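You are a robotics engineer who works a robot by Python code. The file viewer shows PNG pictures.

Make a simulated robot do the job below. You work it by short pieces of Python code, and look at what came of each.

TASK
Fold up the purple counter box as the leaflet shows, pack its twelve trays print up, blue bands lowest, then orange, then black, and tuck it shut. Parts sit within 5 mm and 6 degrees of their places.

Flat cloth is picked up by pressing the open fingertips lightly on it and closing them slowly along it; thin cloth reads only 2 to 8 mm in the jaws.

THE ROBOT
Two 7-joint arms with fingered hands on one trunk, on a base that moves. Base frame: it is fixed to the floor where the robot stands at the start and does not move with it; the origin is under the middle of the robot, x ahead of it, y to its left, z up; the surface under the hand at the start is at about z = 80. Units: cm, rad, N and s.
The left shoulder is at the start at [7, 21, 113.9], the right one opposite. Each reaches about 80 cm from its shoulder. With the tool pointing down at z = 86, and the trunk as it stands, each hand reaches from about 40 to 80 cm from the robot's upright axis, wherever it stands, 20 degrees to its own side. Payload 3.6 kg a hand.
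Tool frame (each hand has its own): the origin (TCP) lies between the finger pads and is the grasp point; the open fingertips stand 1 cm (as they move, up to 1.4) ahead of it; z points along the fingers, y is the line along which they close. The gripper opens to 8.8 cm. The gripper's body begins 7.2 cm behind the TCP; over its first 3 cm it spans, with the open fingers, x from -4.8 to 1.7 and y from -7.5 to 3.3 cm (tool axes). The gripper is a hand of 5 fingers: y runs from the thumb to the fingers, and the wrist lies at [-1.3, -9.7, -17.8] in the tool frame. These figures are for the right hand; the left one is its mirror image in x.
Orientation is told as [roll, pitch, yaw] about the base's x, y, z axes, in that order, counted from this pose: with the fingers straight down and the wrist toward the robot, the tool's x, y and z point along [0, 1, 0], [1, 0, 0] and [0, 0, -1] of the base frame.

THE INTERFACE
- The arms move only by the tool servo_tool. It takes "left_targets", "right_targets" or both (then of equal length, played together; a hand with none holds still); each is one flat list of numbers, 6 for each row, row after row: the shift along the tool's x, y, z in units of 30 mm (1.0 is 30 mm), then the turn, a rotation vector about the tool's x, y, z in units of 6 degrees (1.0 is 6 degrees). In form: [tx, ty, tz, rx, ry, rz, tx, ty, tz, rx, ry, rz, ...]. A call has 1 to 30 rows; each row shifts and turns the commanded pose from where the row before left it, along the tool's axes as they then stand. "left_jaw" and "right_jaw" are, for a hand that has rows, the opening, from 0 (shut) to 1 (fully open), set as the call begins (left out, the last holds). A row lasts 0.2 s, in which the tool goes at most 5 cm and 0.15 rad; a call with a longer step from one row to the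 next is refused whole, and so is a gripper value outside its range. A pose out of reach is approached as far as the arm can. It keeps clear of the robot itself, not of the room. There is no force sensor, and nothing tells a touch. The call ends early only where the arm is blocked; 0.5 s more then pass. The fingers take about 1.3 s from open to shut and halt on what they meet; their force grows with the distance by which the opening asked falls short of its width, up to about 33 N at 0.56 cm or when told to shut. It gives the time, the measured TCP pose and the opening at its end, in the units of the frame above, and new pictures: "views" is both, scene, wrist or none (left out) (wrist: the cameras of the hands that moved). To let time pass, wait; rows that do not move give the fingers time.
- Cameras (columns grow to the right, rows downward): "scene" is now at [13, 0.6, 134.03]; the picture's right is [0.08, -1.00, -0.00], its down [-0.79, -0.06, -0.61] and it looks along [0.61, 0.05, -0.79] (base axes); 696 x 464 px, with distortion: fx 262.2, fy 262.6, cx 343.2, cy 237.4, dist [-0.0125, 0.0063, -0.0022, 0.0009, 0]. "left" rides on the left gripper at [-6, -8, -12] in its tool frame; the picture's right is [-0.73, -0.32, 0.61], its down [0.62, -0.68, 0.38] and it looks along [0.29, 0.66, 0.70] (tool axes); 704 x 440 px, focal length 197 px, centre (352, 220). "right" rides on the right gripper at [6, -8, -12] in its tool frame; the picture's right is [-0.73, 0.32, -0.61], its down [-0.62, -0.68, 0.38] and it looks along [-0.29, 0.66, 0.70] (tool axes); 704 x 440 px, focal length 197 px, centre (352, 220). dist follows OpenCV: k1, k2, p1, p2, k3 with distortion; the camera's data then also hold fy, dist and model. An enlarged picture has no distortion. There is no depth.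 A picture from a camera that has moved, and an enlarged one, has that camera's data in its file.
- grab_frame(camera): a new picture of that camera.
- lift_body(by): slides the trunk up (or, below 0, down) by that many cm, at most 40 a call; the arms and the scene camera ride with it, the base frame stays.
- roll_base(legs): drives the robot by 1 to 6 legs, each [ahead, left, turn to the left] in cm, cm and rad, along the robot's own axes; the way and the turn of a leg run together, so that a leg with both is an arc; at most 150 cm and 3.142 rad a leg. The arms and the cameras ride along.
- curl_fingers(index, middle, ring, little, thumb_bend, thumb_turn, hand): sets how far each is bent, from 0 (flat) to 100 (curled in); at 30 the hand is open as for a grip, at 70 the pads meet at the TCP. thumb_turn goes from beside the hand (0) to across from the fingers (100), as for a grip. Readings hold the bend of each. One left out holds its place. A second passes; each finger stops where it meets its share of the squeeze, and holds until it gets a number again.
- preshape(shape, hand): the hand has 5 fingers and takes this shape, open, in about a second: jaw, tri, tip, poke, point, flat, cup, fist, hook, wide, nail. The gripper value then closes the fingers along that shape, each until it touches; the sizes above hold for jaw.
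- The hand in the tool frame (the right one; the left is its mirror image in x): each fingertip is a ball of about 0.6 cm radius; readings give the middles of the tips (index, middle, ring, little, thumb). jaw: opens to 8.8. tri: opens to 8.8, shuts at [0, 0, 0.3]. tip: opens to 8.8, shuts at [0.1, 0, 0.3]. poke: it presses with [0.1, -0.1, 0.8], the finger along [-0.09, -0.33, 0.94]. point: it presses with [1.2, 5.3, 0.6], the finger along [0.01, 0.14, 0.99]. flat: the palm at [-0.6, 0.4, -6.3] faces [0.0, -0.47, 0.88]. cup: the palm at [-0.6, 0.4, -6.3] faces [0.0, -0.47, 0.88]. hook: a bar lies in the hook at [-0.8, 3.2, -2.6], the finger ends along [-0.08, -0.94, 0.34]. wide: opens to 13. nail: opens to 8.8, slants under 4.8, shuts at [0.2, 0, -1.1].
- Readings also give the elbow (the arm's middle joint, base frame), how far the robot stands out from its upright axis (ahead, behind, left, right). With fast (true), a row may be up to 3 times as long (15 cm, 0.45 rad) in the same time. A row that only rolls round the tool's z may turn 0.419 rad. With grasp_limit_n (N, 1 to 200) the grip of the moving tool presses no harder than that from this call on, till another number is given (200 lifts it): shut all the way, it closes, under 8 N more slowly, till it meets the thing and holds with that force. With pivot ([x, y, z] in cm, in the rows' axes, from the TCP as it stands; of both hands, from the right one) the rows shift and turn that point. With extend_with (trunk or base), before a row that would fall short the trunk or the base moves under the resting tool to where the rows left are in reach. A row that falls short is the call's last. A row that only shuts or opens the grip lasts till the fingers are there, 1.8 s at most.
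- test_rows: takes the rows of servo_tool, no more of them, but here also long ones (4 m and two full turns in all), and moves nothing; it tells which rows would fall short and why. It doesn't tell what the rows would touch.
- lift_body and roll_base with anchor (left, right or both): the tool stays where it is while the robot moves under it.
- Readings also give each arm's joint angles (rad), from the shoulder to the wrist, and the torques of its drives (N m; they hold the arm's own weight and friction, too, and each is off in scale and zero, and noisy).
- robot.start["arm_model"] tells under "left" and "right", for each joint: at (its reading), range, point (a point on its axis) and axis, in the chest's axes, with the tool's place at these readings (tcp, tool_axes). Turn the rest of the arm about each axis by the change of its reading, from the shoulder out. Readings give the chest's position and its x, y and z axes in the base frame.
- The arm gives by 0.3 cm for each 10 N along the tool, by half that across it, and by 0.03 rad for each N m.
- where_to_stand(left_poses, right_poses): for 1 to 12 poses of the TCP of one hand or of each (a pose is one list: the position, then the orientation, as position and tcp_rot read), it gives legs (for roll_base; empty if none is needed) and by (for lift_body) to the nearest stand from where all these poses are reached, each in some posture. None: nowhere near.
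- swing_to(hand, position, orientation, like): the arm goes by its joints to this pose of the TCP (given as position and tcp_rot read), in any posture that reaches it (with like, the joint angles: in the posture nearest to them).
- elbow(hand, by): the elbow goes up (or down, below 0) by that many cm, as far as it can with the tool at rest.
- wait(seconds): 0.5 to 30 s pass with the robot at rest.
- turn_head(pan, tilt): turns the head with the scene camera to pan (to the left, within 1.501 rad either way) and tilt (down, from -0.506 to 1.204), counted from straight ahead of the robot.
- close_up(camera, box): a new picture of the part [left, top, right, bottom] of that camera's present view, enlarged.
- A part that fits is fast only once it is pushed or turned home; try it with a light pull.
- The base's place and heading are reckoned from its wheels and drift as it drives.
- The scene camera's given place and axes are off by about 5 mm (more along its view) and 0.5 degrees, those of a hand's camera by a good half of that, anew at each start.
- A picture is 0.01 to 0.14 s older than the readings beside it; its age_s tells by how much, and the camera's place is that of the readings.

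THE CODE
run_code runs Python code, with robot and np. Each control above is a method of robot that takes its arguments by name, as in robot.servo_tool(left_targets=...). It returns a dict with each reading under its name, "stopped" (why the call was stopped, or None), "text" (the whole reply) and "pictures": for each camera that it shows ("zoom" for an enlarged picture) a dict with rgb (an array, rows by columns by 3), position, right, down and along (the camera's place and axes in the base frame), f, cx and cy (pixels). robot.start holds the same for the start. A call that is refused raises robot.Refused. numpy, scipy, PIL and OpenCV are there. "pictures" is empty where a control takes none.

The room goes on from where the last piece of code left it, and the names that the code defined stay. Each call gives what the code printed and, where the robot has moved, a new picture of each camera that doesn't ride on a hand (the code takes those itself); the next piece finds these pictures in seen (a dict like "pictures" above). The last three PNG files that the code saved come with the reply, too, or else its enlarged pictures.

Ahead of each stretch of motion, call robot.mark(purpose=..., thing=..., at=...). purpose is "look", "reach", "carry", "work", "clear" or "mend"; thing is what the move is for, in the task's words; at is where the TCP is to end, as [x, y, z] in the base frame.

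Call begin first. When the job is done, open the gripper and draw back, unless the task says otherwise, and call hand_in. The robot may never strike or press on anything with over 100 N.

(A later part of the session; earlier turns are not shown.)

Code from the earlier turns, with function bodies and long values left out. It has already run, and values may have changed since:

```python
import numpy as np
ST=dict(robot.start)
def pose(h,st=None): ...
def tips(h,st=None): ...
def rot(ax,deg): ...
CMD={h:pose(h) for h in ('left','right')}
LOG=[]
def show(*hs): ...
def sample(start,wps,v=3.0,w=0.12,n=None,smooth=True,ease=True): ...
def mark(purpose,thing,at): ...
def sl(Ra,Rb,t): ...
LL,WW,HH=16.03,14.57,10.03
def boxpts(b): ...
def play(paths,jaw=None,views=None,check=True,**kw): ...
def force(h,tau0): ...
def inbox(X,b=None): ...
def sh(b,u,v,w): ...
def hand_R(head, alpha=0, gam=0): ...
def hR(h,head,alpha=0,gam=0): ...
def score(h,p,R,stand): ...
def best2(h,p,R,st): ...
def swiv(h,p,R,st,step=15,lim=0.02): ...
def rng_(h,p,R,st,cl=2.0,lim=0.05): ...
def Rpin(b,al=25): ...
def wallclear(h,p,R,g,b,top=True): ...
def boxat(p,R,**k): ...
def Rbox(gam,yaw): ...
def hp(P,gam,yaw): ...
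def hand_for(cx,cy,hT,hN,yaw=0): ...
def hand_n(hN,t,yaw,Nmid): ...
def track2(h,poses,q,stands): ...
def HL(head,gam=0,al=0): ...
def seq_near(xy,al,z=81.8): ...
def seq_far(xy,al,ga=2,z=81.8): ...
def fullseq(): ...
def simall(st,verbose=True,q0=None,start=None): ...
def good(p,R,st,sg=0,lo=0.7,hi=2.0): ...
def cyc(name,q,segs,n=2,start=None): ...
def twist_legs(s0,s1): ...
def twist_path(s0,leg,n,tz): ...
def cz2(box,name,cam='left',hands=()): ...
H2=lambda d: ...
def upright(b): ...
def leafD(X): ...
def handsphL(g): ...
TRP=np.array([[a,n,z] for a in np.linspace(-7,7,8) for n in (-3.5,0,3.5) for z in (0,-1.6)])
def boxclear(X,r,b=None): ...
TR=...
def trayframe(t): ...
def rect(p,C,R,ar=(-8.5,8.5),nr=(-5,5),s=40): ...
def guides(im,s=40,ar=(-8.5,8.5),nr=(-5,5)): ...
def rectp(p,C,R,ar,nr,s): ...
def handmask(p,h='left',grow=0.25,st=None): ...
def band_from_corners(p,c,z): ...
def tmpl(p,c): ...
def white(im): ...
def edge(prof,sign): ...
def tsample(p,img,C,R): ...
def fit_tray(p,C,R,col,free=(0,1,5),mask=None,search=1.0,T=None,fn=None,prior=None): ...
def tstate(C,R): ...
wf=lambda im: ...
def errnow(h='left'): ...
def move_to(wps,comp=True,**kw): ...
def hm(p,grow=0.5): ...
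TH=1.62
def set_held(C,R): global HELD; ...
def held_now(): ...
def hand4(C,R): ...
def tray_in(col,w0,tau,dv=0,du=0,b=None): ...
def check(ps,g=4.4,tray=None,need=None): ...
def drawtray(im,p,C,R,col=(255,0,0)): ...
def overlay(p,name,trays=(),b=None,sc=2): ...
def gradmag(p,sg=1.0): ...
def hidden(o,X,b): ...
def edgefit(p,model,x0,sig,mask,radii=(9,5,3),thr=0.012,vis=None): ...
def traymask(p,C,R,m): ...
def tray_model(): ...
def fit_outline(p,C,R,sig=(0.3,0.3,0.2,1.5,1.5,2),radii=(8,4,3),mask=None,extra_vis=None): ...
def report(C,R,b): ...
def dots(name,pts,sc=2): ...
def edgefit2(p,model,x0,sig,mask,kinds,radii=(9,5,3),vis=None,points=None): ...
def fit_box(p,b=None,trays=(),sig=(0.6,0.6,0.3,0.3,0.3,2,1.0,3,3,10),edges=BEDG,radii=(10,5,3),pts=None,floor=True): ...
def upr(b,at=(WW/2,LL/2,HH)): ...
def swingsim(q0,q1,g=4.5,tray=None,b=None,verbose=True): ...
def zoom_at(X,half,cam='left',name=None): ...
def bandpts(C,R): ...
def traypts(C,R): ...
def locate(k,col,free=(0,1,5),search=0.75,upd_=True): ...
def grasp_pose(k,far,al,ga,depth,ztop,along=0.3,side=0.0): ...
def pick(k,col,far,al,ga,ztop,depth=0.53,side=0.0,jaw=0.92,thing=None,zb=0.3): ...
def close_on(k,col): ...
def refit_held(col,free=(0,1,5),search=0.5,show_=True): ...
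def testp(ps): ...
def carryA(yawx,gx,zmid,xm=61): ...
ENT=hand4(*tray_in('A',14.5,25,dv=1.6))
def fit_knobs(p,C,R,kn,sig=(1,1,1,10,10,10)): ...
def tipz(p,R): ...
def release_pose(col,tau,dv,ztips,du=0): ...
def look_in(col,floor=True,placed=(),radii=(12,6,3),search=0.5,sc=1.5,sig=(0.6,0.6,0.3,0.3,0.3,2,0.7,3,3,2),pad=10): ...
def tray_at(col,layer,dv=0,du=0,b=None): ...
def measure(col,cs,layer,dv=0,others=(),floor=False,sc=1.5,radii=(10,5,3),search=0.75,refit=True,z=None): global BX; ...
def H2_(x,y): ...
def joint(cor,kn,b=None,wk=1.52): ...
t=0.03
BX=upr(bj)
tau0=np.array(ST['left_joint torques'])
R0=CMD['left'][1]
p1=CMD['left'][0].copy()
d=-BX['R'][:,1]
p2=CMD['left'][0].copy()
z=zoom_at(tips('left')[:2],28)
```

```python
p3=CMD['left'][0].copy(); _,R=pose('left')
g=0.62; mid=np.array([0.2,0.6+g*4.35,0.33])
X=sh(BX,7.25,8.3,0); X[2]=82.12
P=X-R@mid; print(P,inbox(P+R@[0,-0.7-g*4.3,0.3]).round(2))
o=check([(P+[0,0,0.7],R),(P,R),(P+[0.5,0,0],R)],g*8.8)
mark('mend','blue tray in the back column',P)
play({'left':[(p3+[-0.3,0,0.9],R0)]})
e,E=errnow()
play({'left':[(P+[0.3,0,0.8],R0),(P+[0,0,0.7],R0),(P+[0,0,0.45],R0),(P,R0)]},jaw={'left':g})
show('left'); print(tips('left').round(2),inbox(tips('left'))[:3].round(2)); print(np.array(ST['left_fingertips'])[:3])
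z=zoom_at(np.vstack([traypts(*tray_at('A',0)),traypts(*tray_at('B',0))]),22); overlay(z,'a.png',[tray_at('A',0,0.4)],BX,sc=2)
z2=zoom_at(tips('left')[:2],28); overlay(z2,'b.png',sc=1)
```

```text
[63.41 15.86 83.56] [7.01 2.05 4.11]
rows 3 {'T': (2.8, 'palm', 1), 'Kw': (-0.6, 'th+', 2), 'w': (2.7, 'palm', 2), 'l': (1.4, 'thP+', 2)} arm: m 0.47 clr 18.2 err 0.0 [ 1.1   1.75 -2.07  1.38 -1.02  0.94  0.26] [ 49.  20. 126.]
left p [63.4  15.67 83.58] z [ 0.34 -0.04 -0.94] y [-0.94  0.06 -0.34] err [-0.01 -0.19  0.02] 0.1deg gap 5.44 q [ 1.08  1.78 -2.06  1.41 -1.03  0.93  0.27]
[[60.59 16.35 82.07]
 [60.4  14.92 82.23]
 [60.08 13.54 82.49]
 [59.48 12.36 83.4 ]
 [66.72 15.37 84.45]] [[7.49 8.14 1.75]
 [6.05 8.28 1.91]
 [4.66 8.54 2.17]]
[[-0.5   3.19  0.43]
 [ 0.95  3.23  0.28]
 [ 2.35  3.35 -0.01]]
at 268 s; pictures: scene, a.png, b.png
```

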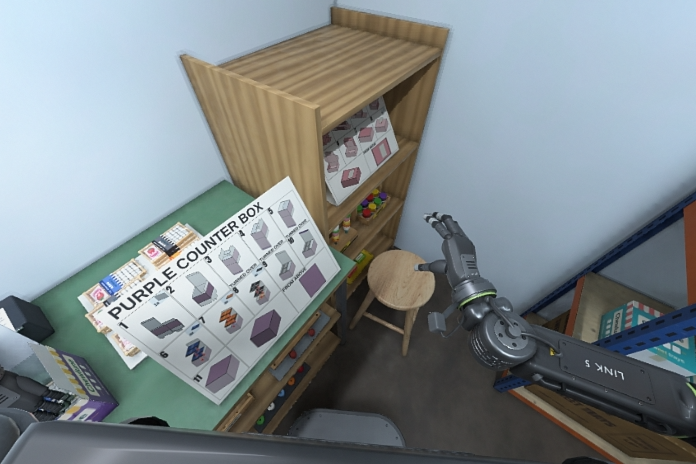

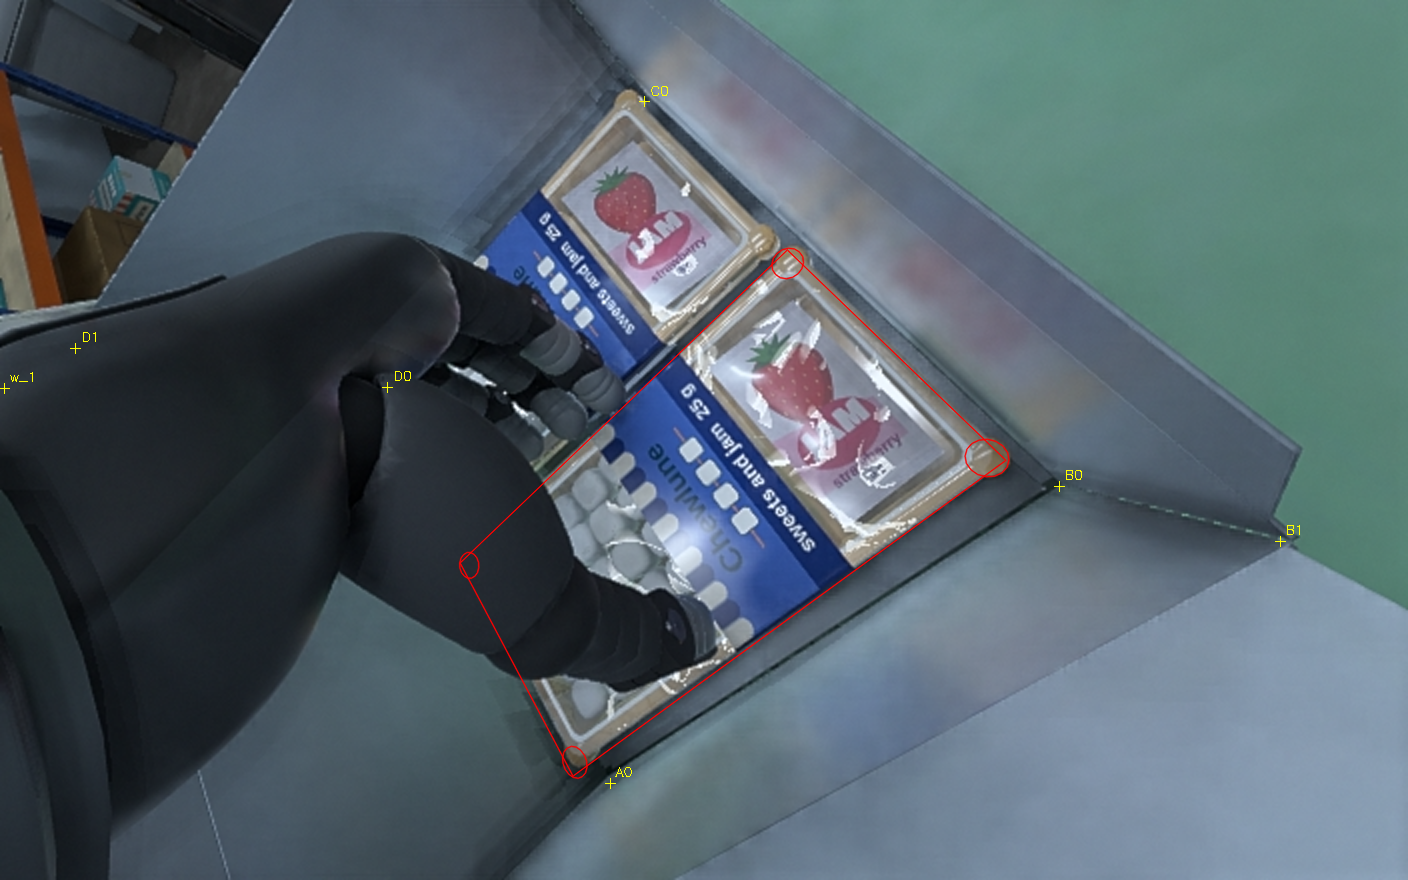

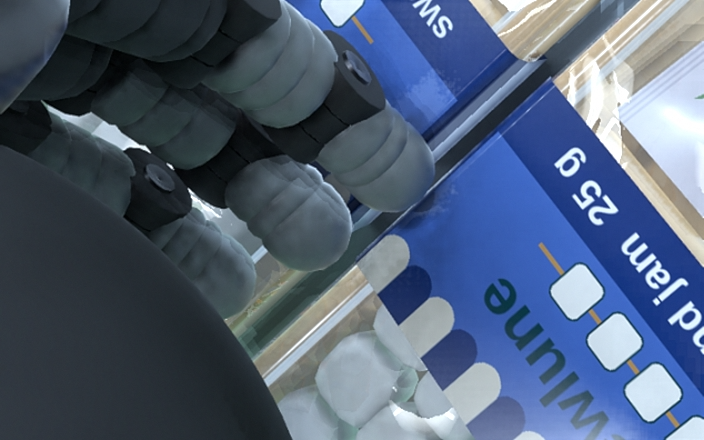

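```python
p4=CMD['left'][0].copy()
play({'left':[(p4+[0,0.05,-0.14],R0),(p4+[0,0.1,-0.24],R0)]},jaw={'left':0.535})
show('left'); print(tips('left').round(2),inbox(tips('left'))[:3].round(2)); print(np.array(ST['left_fingertips'])[:3])
z=zoom_at(np.vstack([traypts(*tray_at('A',0)),traypts(*tray_at('B',0))]),22); overlay(z,'a.png',[tray_at('A',0,0.0)],BX,sc=2)
z2=zoom_at(tips('left')[:2],28); overlay(z2,'b.png',sc=1)
```

```text
left p [63.29 15.92 83.28] z [ 0.34 -0.04 -0.94] y [-0.94  0.06 -0.34] err [-0.12 -0.04 -0.04] 0.1deg gap 3.81 q [ 1.08  1.77 -2.07  1.41 -1.02  0.92  0.26]
[[61.09 16.52 82.12]
 [60.76 15.13 82.08]
 [60.38 13.76 82.4 ]
 [59.82 12.49 83.18]
 [65.3  15.85 83.84]] [[7.68 7.66 1.8 ]
 [6.27 7.93 1.75]
 [4.89 8.25 2.08]]
[[-0.46  2.5   0.31]
 [ 0.95  2.74  0.3 ]
 [ 2.35  2.9  -0.07]]
at 269 s; pictures: scene, a.png, b.png
```

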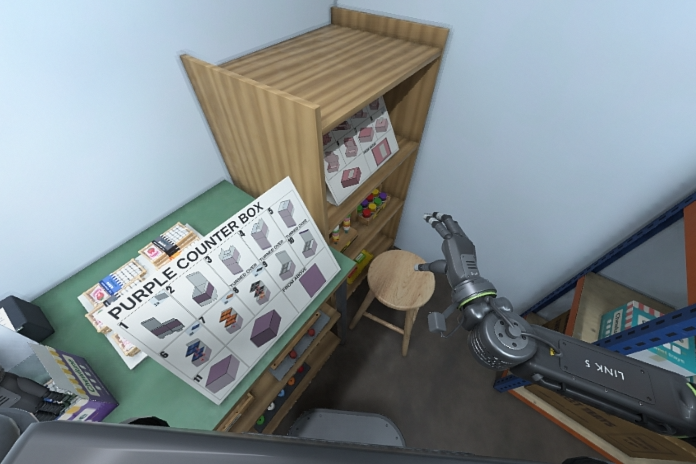

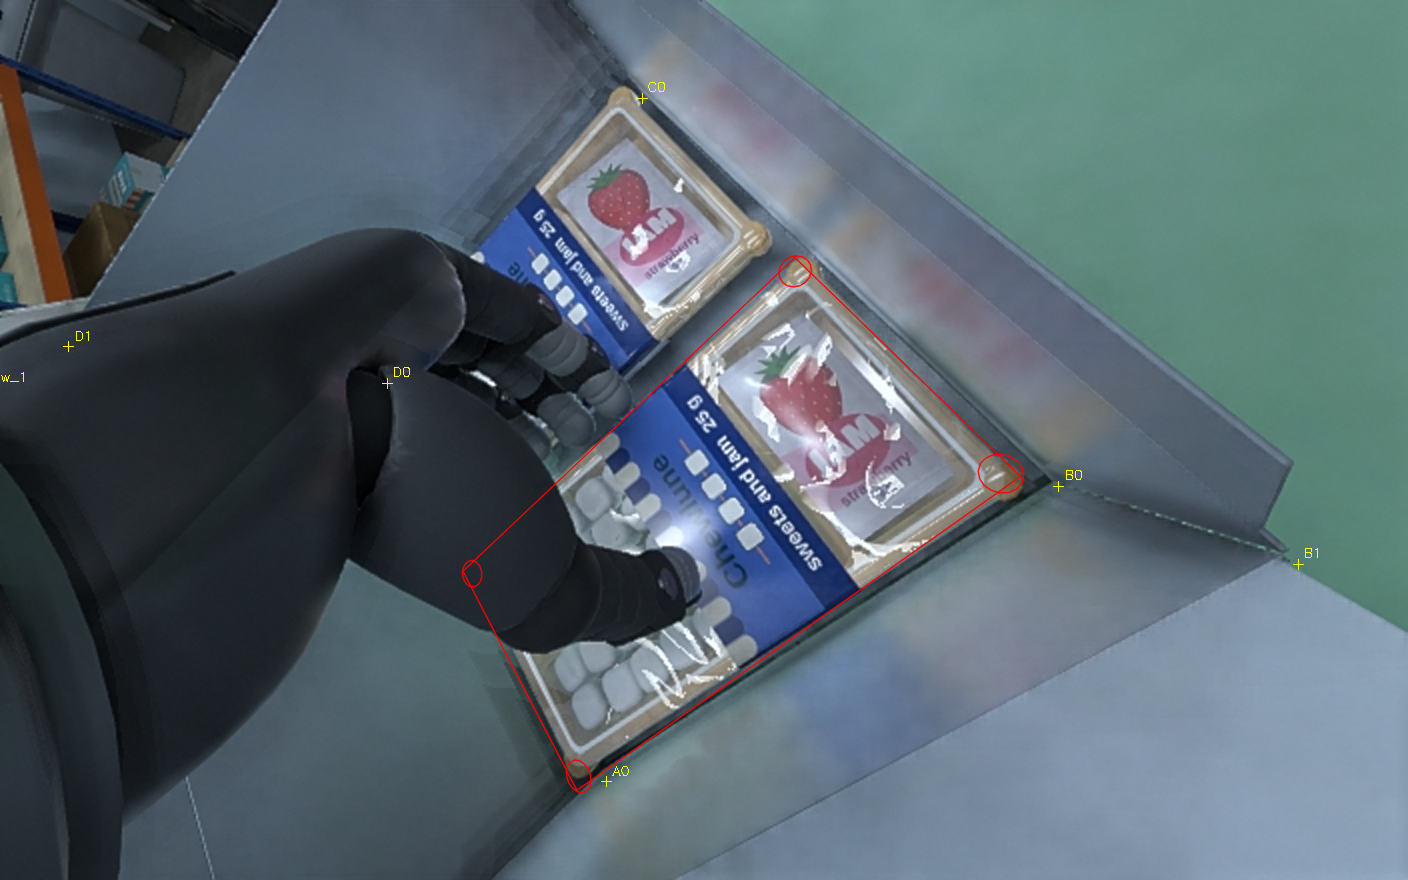

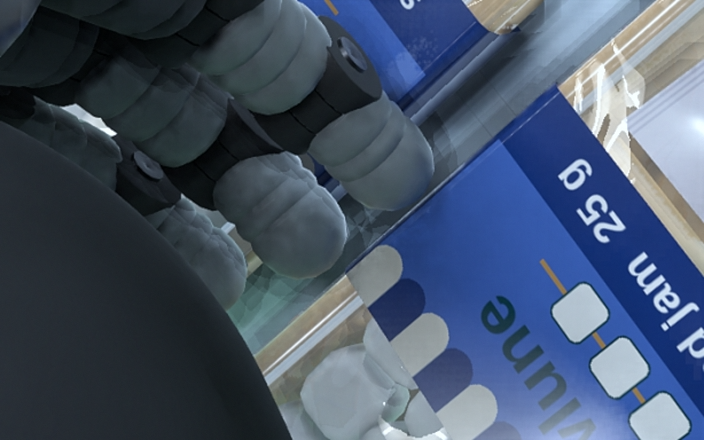

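```python
za=zoom_at([boxpts(BX)['B0'],sh(BX,14,4,1.5),boxpts(BX)['B1']],25); overlay(za,'a.png',sc=2)
zb=zoom_at([boxpts(BX)['C0'],sh(BX,14,8,1.5)],25); overlay(zb,'b.png',sc=2)
zc=zoom_at([boxpts(BX)['A0'],sh(BX,4,1,1.5)],25); overlay(zc,'c.png',sc=2)
```

```text
at 269 s; pictures: a.png, b.png, c.png
```

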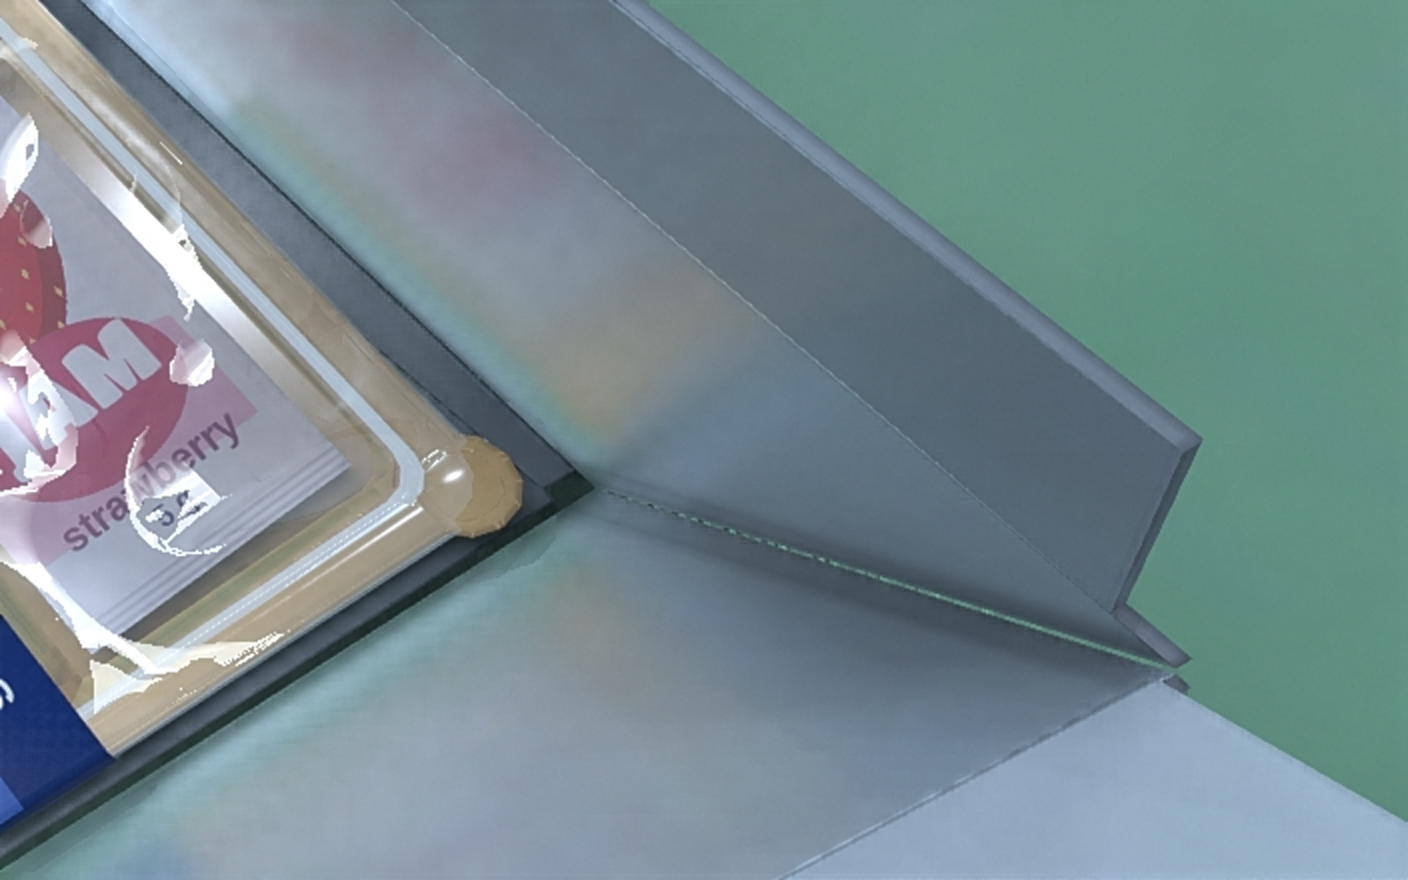

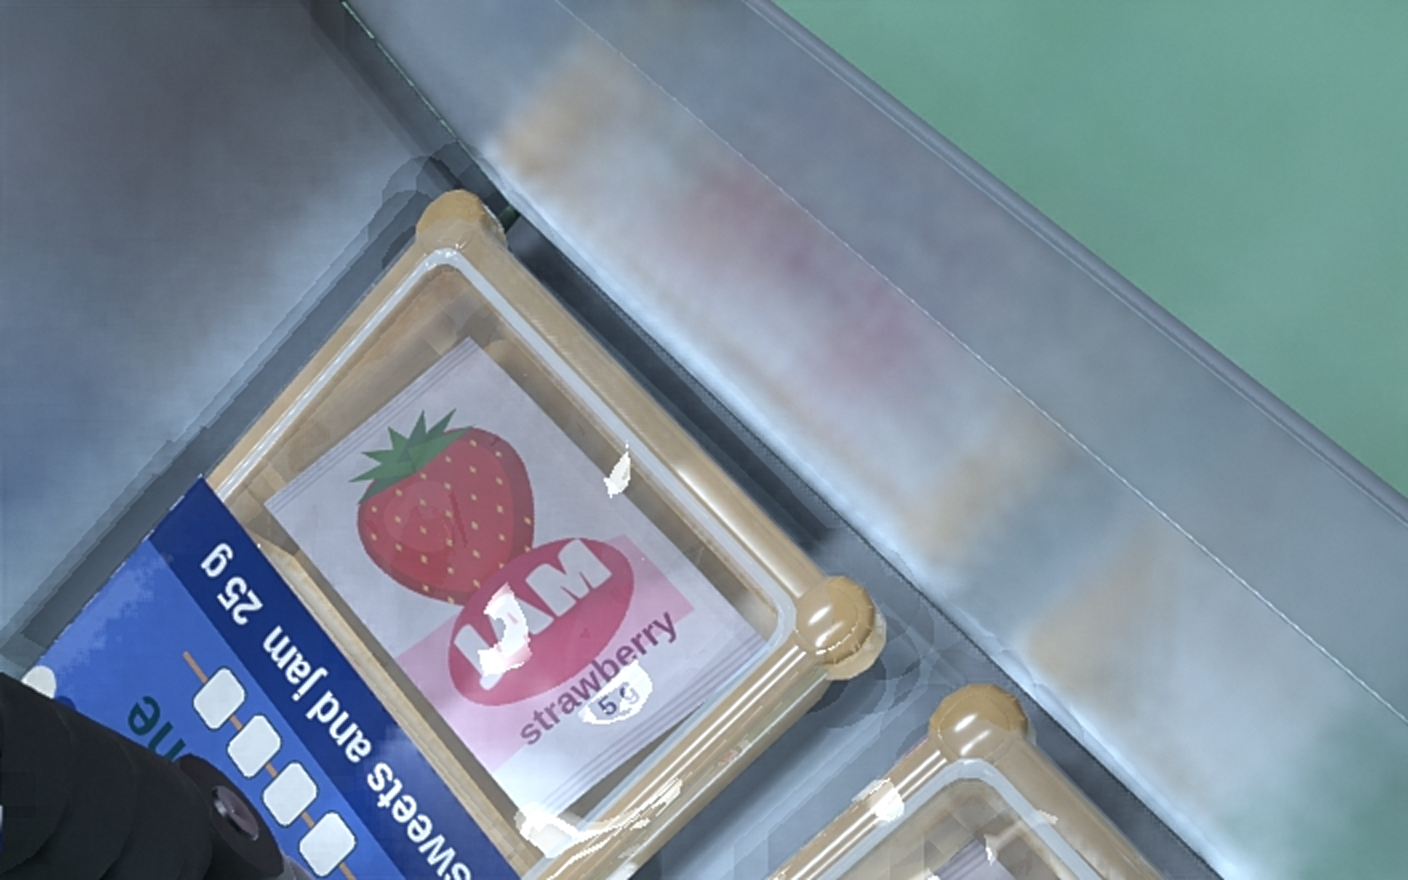

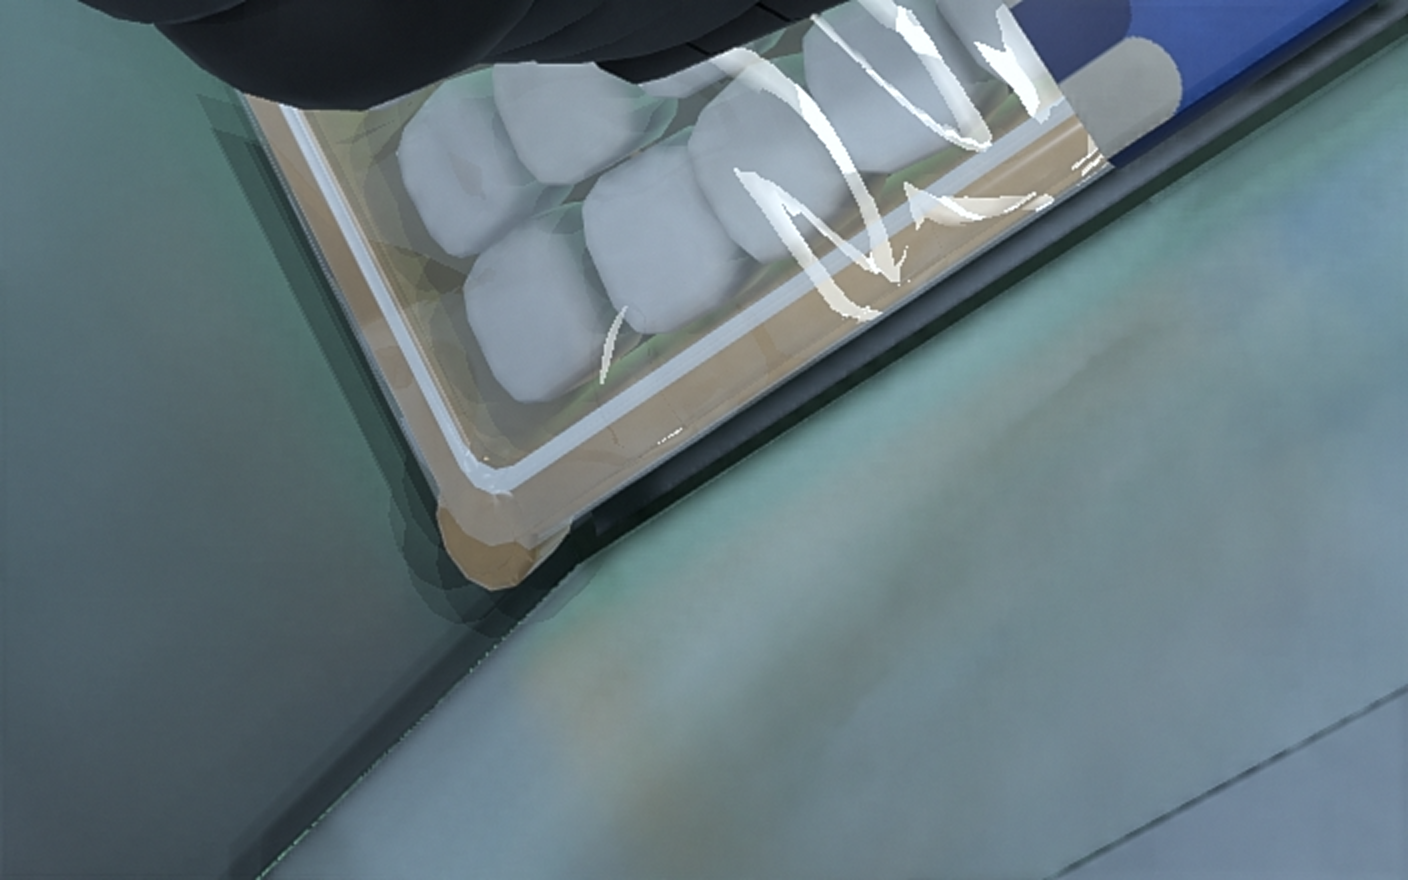

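```python
cor=[(za,(WW-t,t,0.0),H2_(595,487)),(za,(WW-t,t,HH),H2_(1168,672)),(zc,(t,t,0),H2_(583,560)),(zb,(WW-t,LL-t,0),H2_(519,212))]
kn=[('A',za,(1,-1),H2_(467,487)),('A',zb,(1,1),H2_(980,730)),('A',zc,(-1,-1),H2_(503,531)),('B',zb,(1,-1),H2_(838,627)),('B',zb,(1,1),H2_(460,230))]
bj=joint(cor,kn)
print(bj['p'],bj['phi'])
```

```text
[-0.14  0.11 -0.05 -0.05  0.17 -0.69  0.13 -0.2 ] {'A': array([7.24, 3.87, 0.52]), 'B': array([ 7.18, 11.97,  0.45])}
[-0.3  1.  -0.  -0.   0.8 -0.4 -0.6 -0.6  0.4 -1.3  0.5  0.6 -1.   0.5 -0.6 -0.7  1.   0.9 -0.2 -0.2]
[68.18  8.56 80.26] 91.91774403789545
at 269 s; pictures: none, as the robot has not moved
```

```python
BX=upr(bj); BX['l']=-41
TR['blueNR'][2]=82.42
P,Rg,d=grasp_pose('blueNR',True,-3,1.5,0.6,82.12); print(P,d)
p,R=CMD['left']; print(ENT[0],ENT[1][:,2])
Rm=lambda t:rot([0,0,1],12*t)@R@rot([1,0,0],4*t)
wps=[(p+[-0.35,0,2.5],R),(p+[-1.0,0,8],Rm(0)@rot([1,0,0],3)),(np.array([61.8,14,94.5]),Rm(0.2)@rot([1,0,0],4)),(np.array([61.3,6,97.2]),Rm(0.6)@rot([1,0,0],3)),(np.array([61,-4,96.5]),Rm(1)),(np.array([60.5,-15,91.5]),sl(Rg,Rm(1),0.5)),(P+[0,0,6.5],Rg)]
ps=sample(CMD['left'],wps,v=3.6); o=check(ps,4.7); print(testp(ps)); print([round(x['m'],2) for x in o])
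```

```text
[ 60.06 -20.96  81.85] [ 0.75  0.64  0.28 -0.9   0.41]
[62.42 15.75 97.27] [ 0.43 -0.07 -0.9 ]
rows 15 {'T': (2.9, 'litP+', 0), 'Kw': (0.4, 'th', 0), 'w': (-0.1, 'mid', 4), 'l': (0.8, 'th', 1)} arm: m 0.06 clr 8.9 err 0.0 [ 1.47  0.96 -2.17  1.04 -0.7   1.36  0.71] [ 54.  -2. 122.]
every row is in reach
[np.float64(0.45), np.float64(0.39), np.float64(0.34), np.float64(0.31), np.float64(0.27), np.float64(0.24), np.float64(0.22), np.float64(0.2), np.float64(0.17), np.float64(0.12), np.float64(0.09), np.float64(0.06), np.float64(0.08), np.float64(0.07), np.float64(0.06)]
at 269 s; pictures: scene
```

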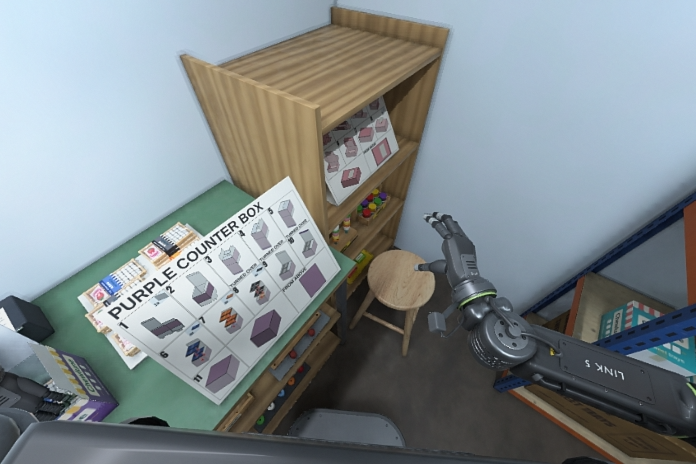

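```python
wps=[(p+[-0.45,0,2.5],R),(p+[-1.4,0,8],Rm(0)@rot([1,0,0],3)),(np.array([61.4,14.5,96.0]),Rm(0.2)@rot([1,0,0],4)),(np.array([61.2,6,98.2]),Rm(0.6)@rot([1,0,0],3)),(np.array([61,-4,96.8]),Rm(1)),(np.array([60.5,-15,91.5]),sl(Rg,Rm(1),0.5)),(P+[0,0,6.5],Rg)]
ps=sample(CMD['left'],wps,v=3.6); o=check(ps,4.7,need={'*':0.4}); print(testp(ps))
mark('reach','third blue tray',P+[0,0,6.5])
play({'left':ps}); show('left')
zz,C2,R2=locate('blueNR','blue',free=(0,1,5))
z=zoom_at(traypts(*trayframe(TR['blueNR'])),15); overlay(z,'a.png',[trayframe(TR['blueNR'])],sc=2)
```

```text
rows 16 {'T': (2.9, 'litP+', 0), 'Fw': (2.7, 'lit+', 1), 'Kw': (0.4, 'th', 0), 'w': (0.9, 'idx', 5), 'l': (1.1, 'th', 1)} arm: m 0.05 clr 8.8 err 0.0 [ 1.46  0.97 -2.14  1.04 -0.72  1.36  0.72] [ 54.  -2. 122.]
every row is in reach
left p [ 60.05 -21.12  88.47] z [ 0.02 -0.05 -1.  ] y [-1.    0.08 -0.02] err [-0.01 -0.16  0.12] 0.1deg gap 4.69 q [ 1.33  1.01 -1.9   1.05 -0.87  1.42  0.77]
blueNR [60.04, -21.47, 82.42, -5.25] ncc 0.97 seen 1.00
at 273 s; pictures: scene, a.png
```

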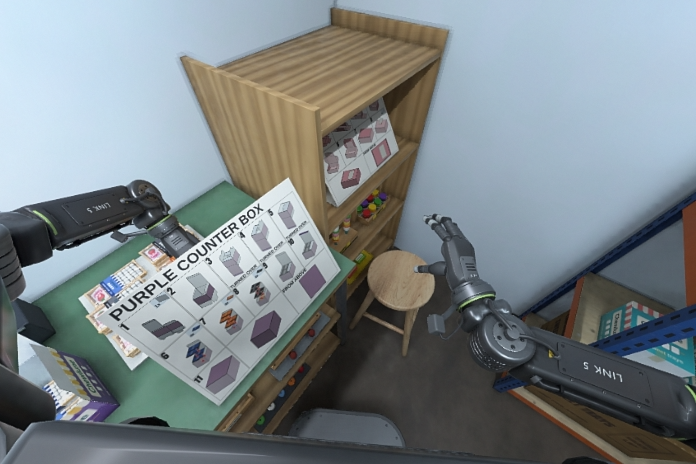

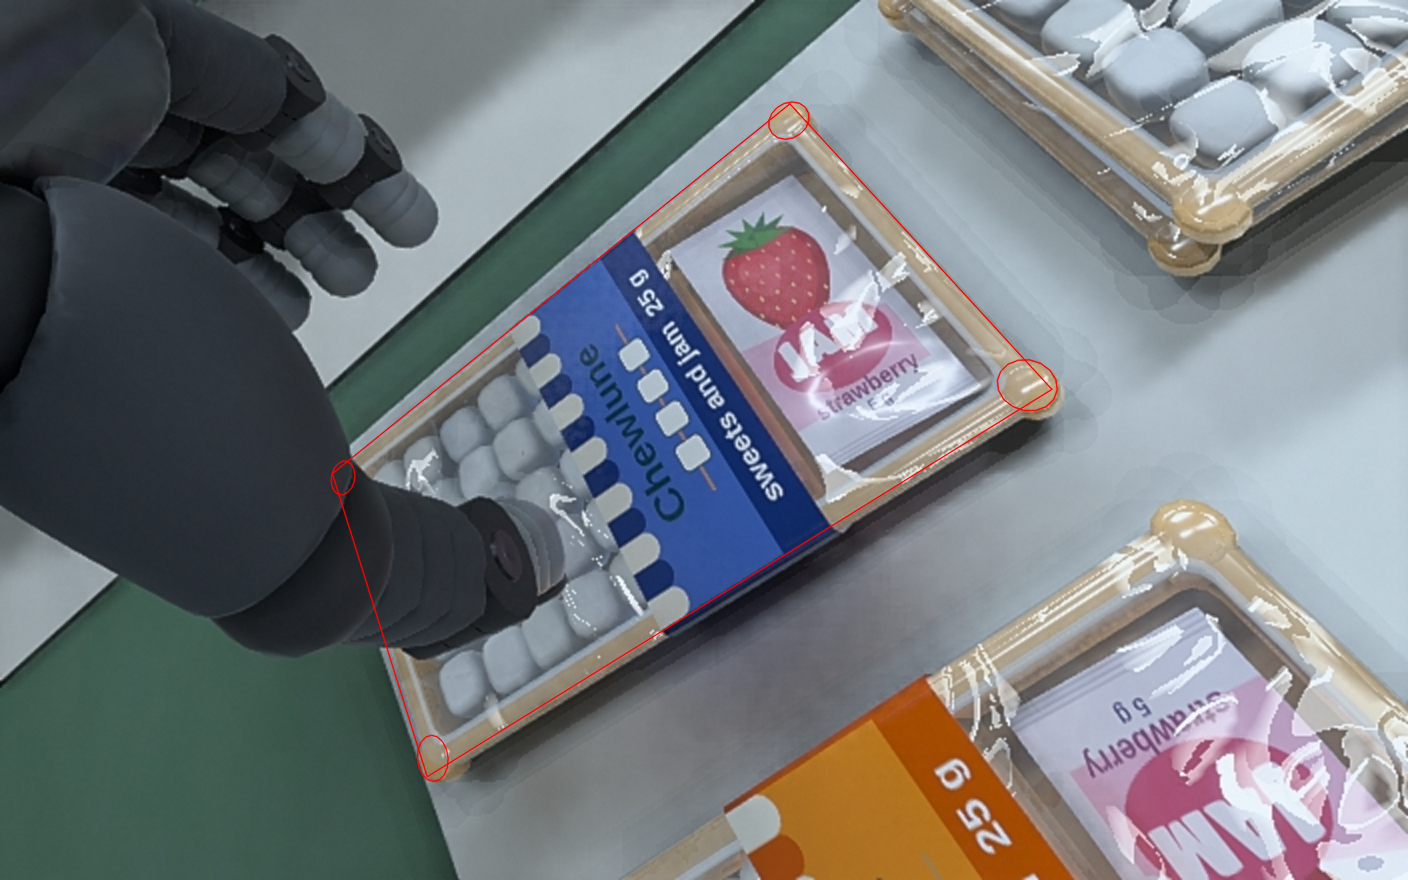

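```python
pick('blueNR','blue',True,-3,1.5,82.12,depth=0.6,thing='third blue tray')
print(np.array(ST['left_fingertips']).round(2), HELD[0].round(2))
```

```text
rows 5 {} arm: m 0.01 clr 3.9 err 0.0 [ 1.16  0.85 -1.9   0.78 -0.81  1.39  0.6 ] [ 53.  -5. 116.]
off [0.04 0.03 0.07] depths [ 0.64  0.65  0.24 -1.36  0.25]
gap 6.74 band [0.16 0.15 1.25] 0.94 0.63
[[-0.51  3.89  0.35]
 [ 0.94  3.9   0.32]
 [ 2.4   3.79 -0.01]
 [ 3.57  3.64 -1.05]
 [-0.15 -3.89  0.26]] [ 0.22  0.15 -0.49]
at 276 s; pictures: scene, a.png
```

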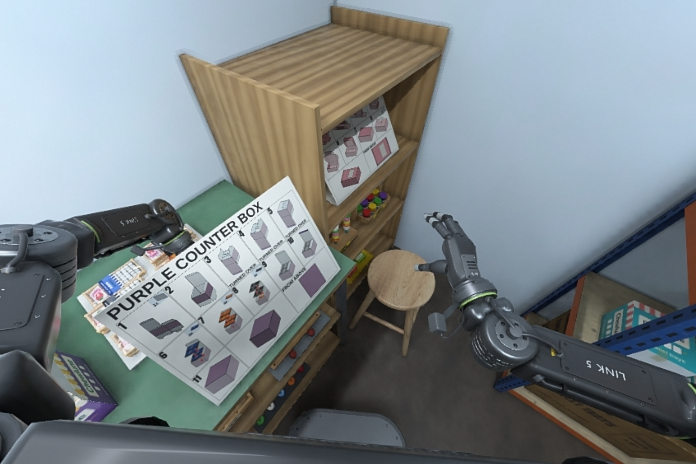

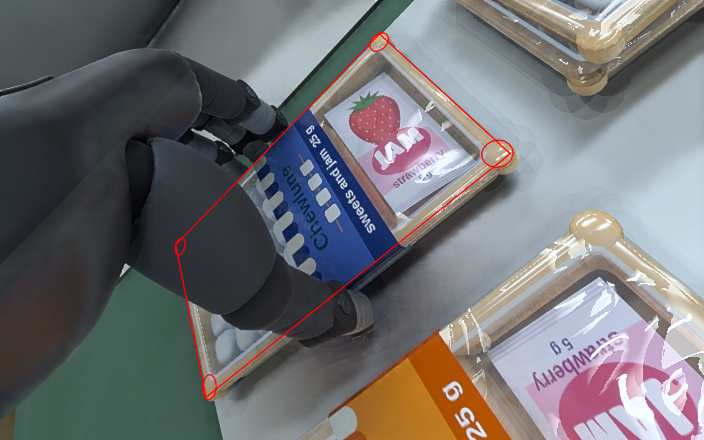

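```python
P_,R_=CMD['left']; ENT=hand4(*tray_in('A',14.5,25,dv=1.6))
wps=carryA(12,3,97); wps[0]=(P_+[0,0,3.6],wps[0][1])
ps=sample(CMD['left'],wps,v=3.2,w=0.1); o=check(ps,6.8,tray=HELD,need={'*':0.5}); print(testp(ps))
def traylow(ps): return [(round(float((p+R@HELD[0])[1]),1),round(float((p+(HELD[0]+TRP@HELD[1].T)@R.T)[:,2].min()),1)) for p,R in ps]
print(traylow(ps))
```

```text
rows 16 {'w': (-0.2, 'idx', 12)} arm: m 0.02 clr 5.4 err 0.0 [ 1.46  2.21 -1.8   1.79 -1.46  1.39  0.49] [ 39.  29. 127.]
Traceback (most recent call last):
  File "code201", line 4, in <module>
    ps=sample(CMD['left'],wps,v=3.2,w=0.1); o=check(ps,6.8,tray=HELD,need={'*':0.5}); print(testp(ps))
                                              ~~~~~^^^^^^^^^^^^^^^^^^^^^^^^^^^^^^^^^
  File "code156", line 23, in check
    assert er<0.3 and cl>1.5 and res['leaf'][0]>1.5 and all(v[0]>=need.get(k,need['*']) for k,v in res.items()),'clearance'
           ^^^^^^^^^^^^^^^^^^^^^^^^^^^^^^^^^^^^^^^^^^^^^^^^^^^^^^^^^^^^^^^^^^^^^^^^^^^^^^^^^^^^^^^^^^^^^^^^^^^^
AssertionError: clearance
at 276 s; pictures: none, as the robot has not moved
```

```python
ENT=hand4(*tray_in('A',15.0,25,dv=1.6))
def carryA2(zm=97.5,z2=99.0,lift=3.6,xm=61):
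    Rm=lambda t:rot([0,0,1],12*t)@ENT[1]@rot([1,0,0],3*t)
    return [(P_+[0,0,lift],sl(R_,Rm(1),0.05)),(np.array([xm-0.3,-14,90.3]),sl(R_,Rm(1),0.55)),(np.array([xm,-4,zm]),Rm(1)),(np.array([61.6,6,z2]),Rm(0.6)),(ENT[0]+[-0.2,-3.5,0.9],Rm(0.25)),ENT]
ps=sample(CMD['left'],carryA2(),v=3.2,w=0.1); o=check(ps,6.8,tray=HELD,need={'*':0.5}); print(testp(ps))
mark('carry','third blue tray',ENT[0]); play({'left':ps}); show('left')
z,bf=look_in('blue',floor=False,placed=[tray_at('A',0,-0.15),tray_at('B',0,-0.1)])
```

```text
rows 16 {'w': (0.7, 'idx', 12)} arm: m 0.02 clr 5.4 err 0.0 [ 1.42  2.21 -1.77  1.79 -1.44  1.39  0.49] [ 39.  29. 127.]
every row is in reach
left p [62.52 16.13 97.75] z [ 0.45 -0.07 -0.89] y [-0.89  0.08 -0.45] err [ 0.18  0.01 -0.06] 0.3deg gap 6.53 q [ 1.1   2.18 -1.68  1.79 -1.28  1.18  0.44]
band [ 0.08  0.29 -0.12] 0.96 0.65
tray fit d [ 0.17 -0.22  0.23  0.59 -0.35 -0.3 ] med 0.43 inl 0.83 n 42
box fit d [-0.14  0.18  0.05 -0.09  0.01  0.43 -0.03 -0.   -1.04  0.22] med 0.32 inl 0.90 [30, 0, 1]
centre uvw [ 7.32  6.47 17.98] gapT [0.21 0.38] gapN [0.32 0.15] yaw 0.4 roll -24.4 pitch 0.6 phi 91.9
at 280 s; pictures: scene, a.png
```

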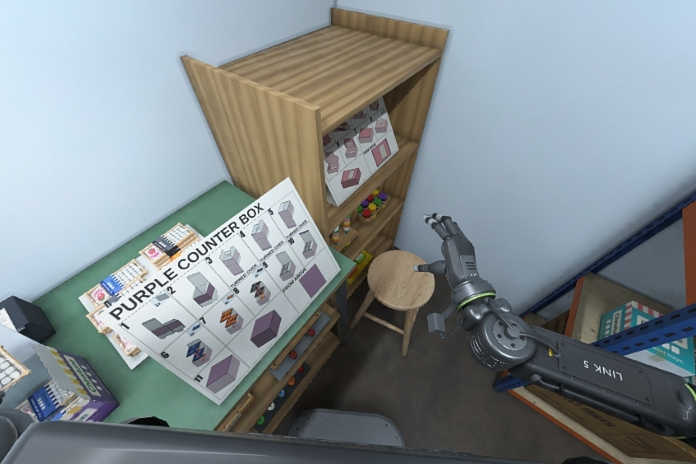

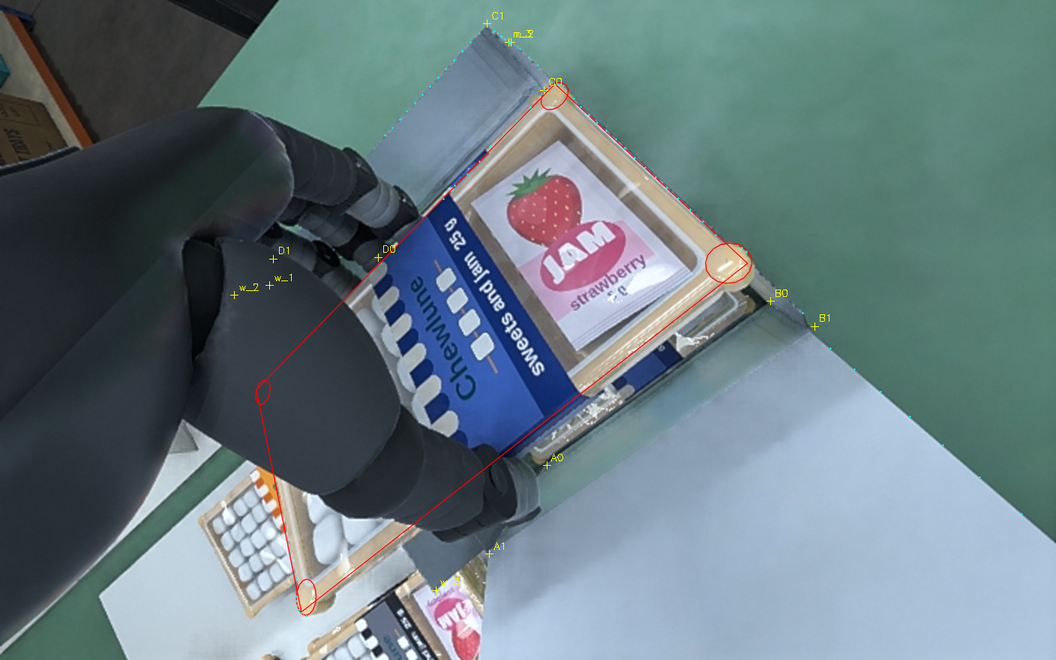

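```python
print('cam in box',inbox(z['position'],bf).round(2)); C,R=held_now(); report(C,R,BX)
Pb=boxpts(bf)
za=zoom_at([Pb['B1'],Pb['B0'],C+R@[6.63,-3.18,0]],14); overlay(za,'a.png',[(C,R)],bf,sc=2)
zb=zoom_at([Pb['C1'],Pb['n_3'],C+R@[6.63,3.18,0]],14); overlay(zb,'b.png',[(C,R)],bf,sc=2)
```

```text
cam in box [13.31  4.24 31.17]
centre uvw [ 7.53  6.61 18.04] gapT [0.44 0.57] gapN [ 0.09 -0.04] yaw 0.9 roll -24.4 pitch 0.5 phi 91.9
at 280 s; pictures: a.png, b.png
```

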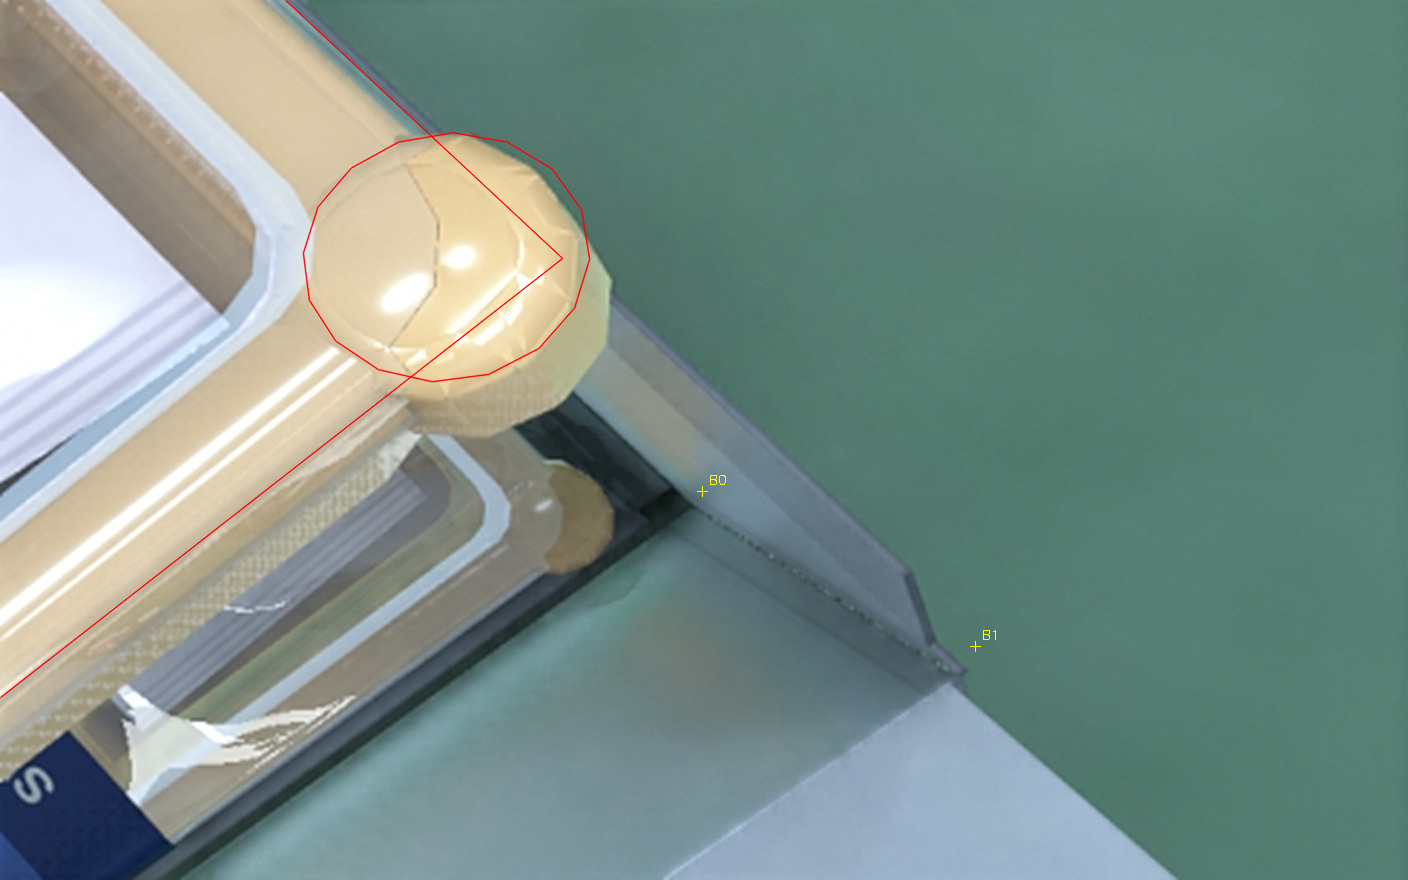

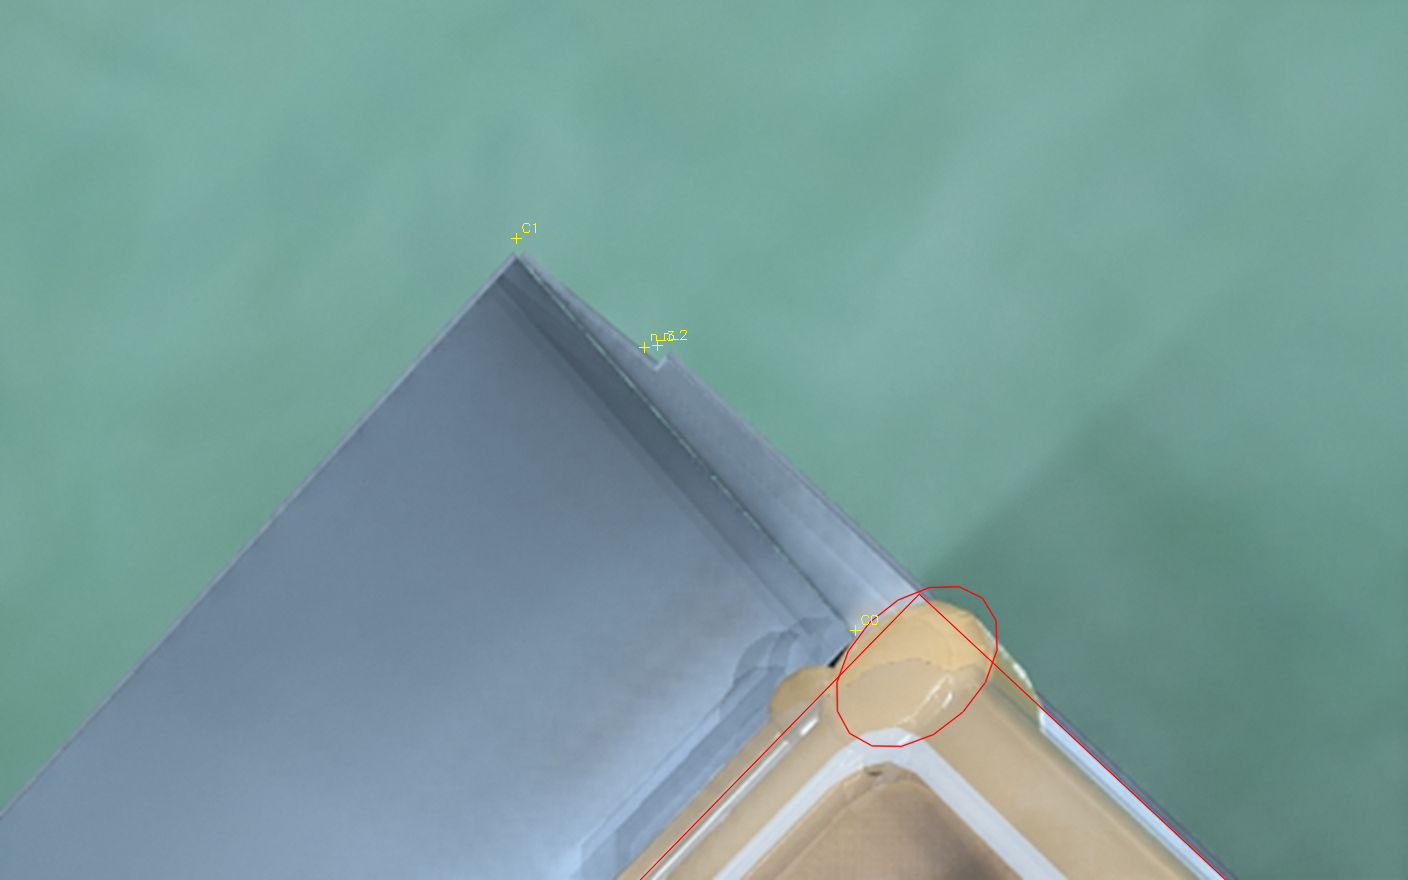

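```python
def relinfo(col,tau,dv,ztips,jaw=0.92):
    p,R=release_pose(col,tau,dv,ztips,du=0.04); C=p+R@HELD[0]; Rt=R@HELD[1]; s=1 if col=='B' else -1
    piv=inbox(C+Rt@[0,-s*3.0,-TH]); T=np.array([[-0.5,0.6+4.35*jaw,0.25],[0.9,0.6+4.35*jaw,0.3],[0,-0.7-4.3*jaw,0.15]])
    Sp,Nm=handsphL(jaw*8.8); c=boxclear(p+Sp[:,:3]@R.T,Sp[:,3])
    print('tau',tau,'dv',dv,'TCP',p.round(2),'pivot v,w',piv[1:].round(2),'->centre v %.2f'%(piv[1]+s*3.0),'open tips v',inbox(p+T@R.T)[:,1].round(2),{k:(round(float(v),1),Nm[i]) for k,(v,i) in c.items() if v<1.5}); return p,R
for tau in (18,21,24):
    for dv in (0.2,0,-0.2): relinfo('A',tau,dv,82.37)
print(HELD[0],np.array(ST['left_fingertips']))
```

```text
tau 18 dv 0.2 TCP [64.17 15.87 84.03] pivot v,w [7.24 1.91] ->centre v 4.24 open tips v [8.63 8.66 0.01] {'Kw': (-0.9, 'thP+'), 'l': (-0.4, 'thP+')}
tau 18 dv 0 TCP [64.37 15.87 84.03] pivot v,w [7.04 1.91] ->centre v 4.04 open tips v [ 8.43  8.46 -0.19] {'Kw': (-1.0, 'thP+'), 'l': (-0.4, 'thP+')}
tau 18 dv -0.2 TCP [64.57 15.86 84.03] pivot v,w [6.84 1.91] ->centre v 3.84 open tips v [ 8.23  8.26 -0.39] {'Kw': (-0.8, 'thP+'), 'l': (-0.4, 'thP+')}
tau 21 dv 0.2 TCP [64.06 15.87 84.21] pivot v,w [7.24 1.94] ->centre v 4.24 open tips v [8.64 8.67 0.2 ] {'Kw': (-0.5, 'thP+'), 'l': (-0.5, 'thP+')}
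tau 21 dv 0 TCP [64.26 15.87 84.21] pivot v,w [7.04 1.94] ->centre v 4.04 open tips v [ 8.44  8.47 -0.  ] {'Kw': (-0.7, 'thP+'), 'l': (-0.6, 'thP+')}
tau 21 dv -0.2 TCP [64.46 15.87 84.21] pivot v,w [6.84 1.94] ->centre v 3.84 open tips v [ 8.24  8.27 -0.2 ] {'Kw': (-0.9, 'thP+'), 'l': (-0.8, 'thP+')}
tau 24 dv 0.2 TCP [63.94 15.88 84.38] pivot v,w [7.25 1.98] ->centre v 4.25 open tips v [8.64 8.67 0.41] {'Kw': (-0.5, 'th+'), 'l': (-0.2, 'th+')}
tau 24 dv 0 TCP [64.14 15.87 84.38] pivot v,w [7.05 1.98] ->centre v 4.05 open tips v [8.44 8.47 0.21] {'Kw': (-0.3, 'th+'), 'l': (-0.2, 'thP+')}
tau 24 dv -0.2 TCP [64.34 15.87 84.38] pivot v,w [6.85 1.98] ->centre v 3.85 open tips v [8.24 8.27 0.01] {'Kw': (-0.4, 'thP+'), 'l': (-0.4, 'thP+')}
[-0.01  0.22 -0.74] [[-0.49  3.85  0.32]
 [ 0.94  3.9   0.32]
 [ 2.32  3.79  0.05]
 [ 3.57  3.64 -1.05]
 [ 0.01 -3.88  0.31]]
at 280 s; pictures: none, as the robot has not moved
```

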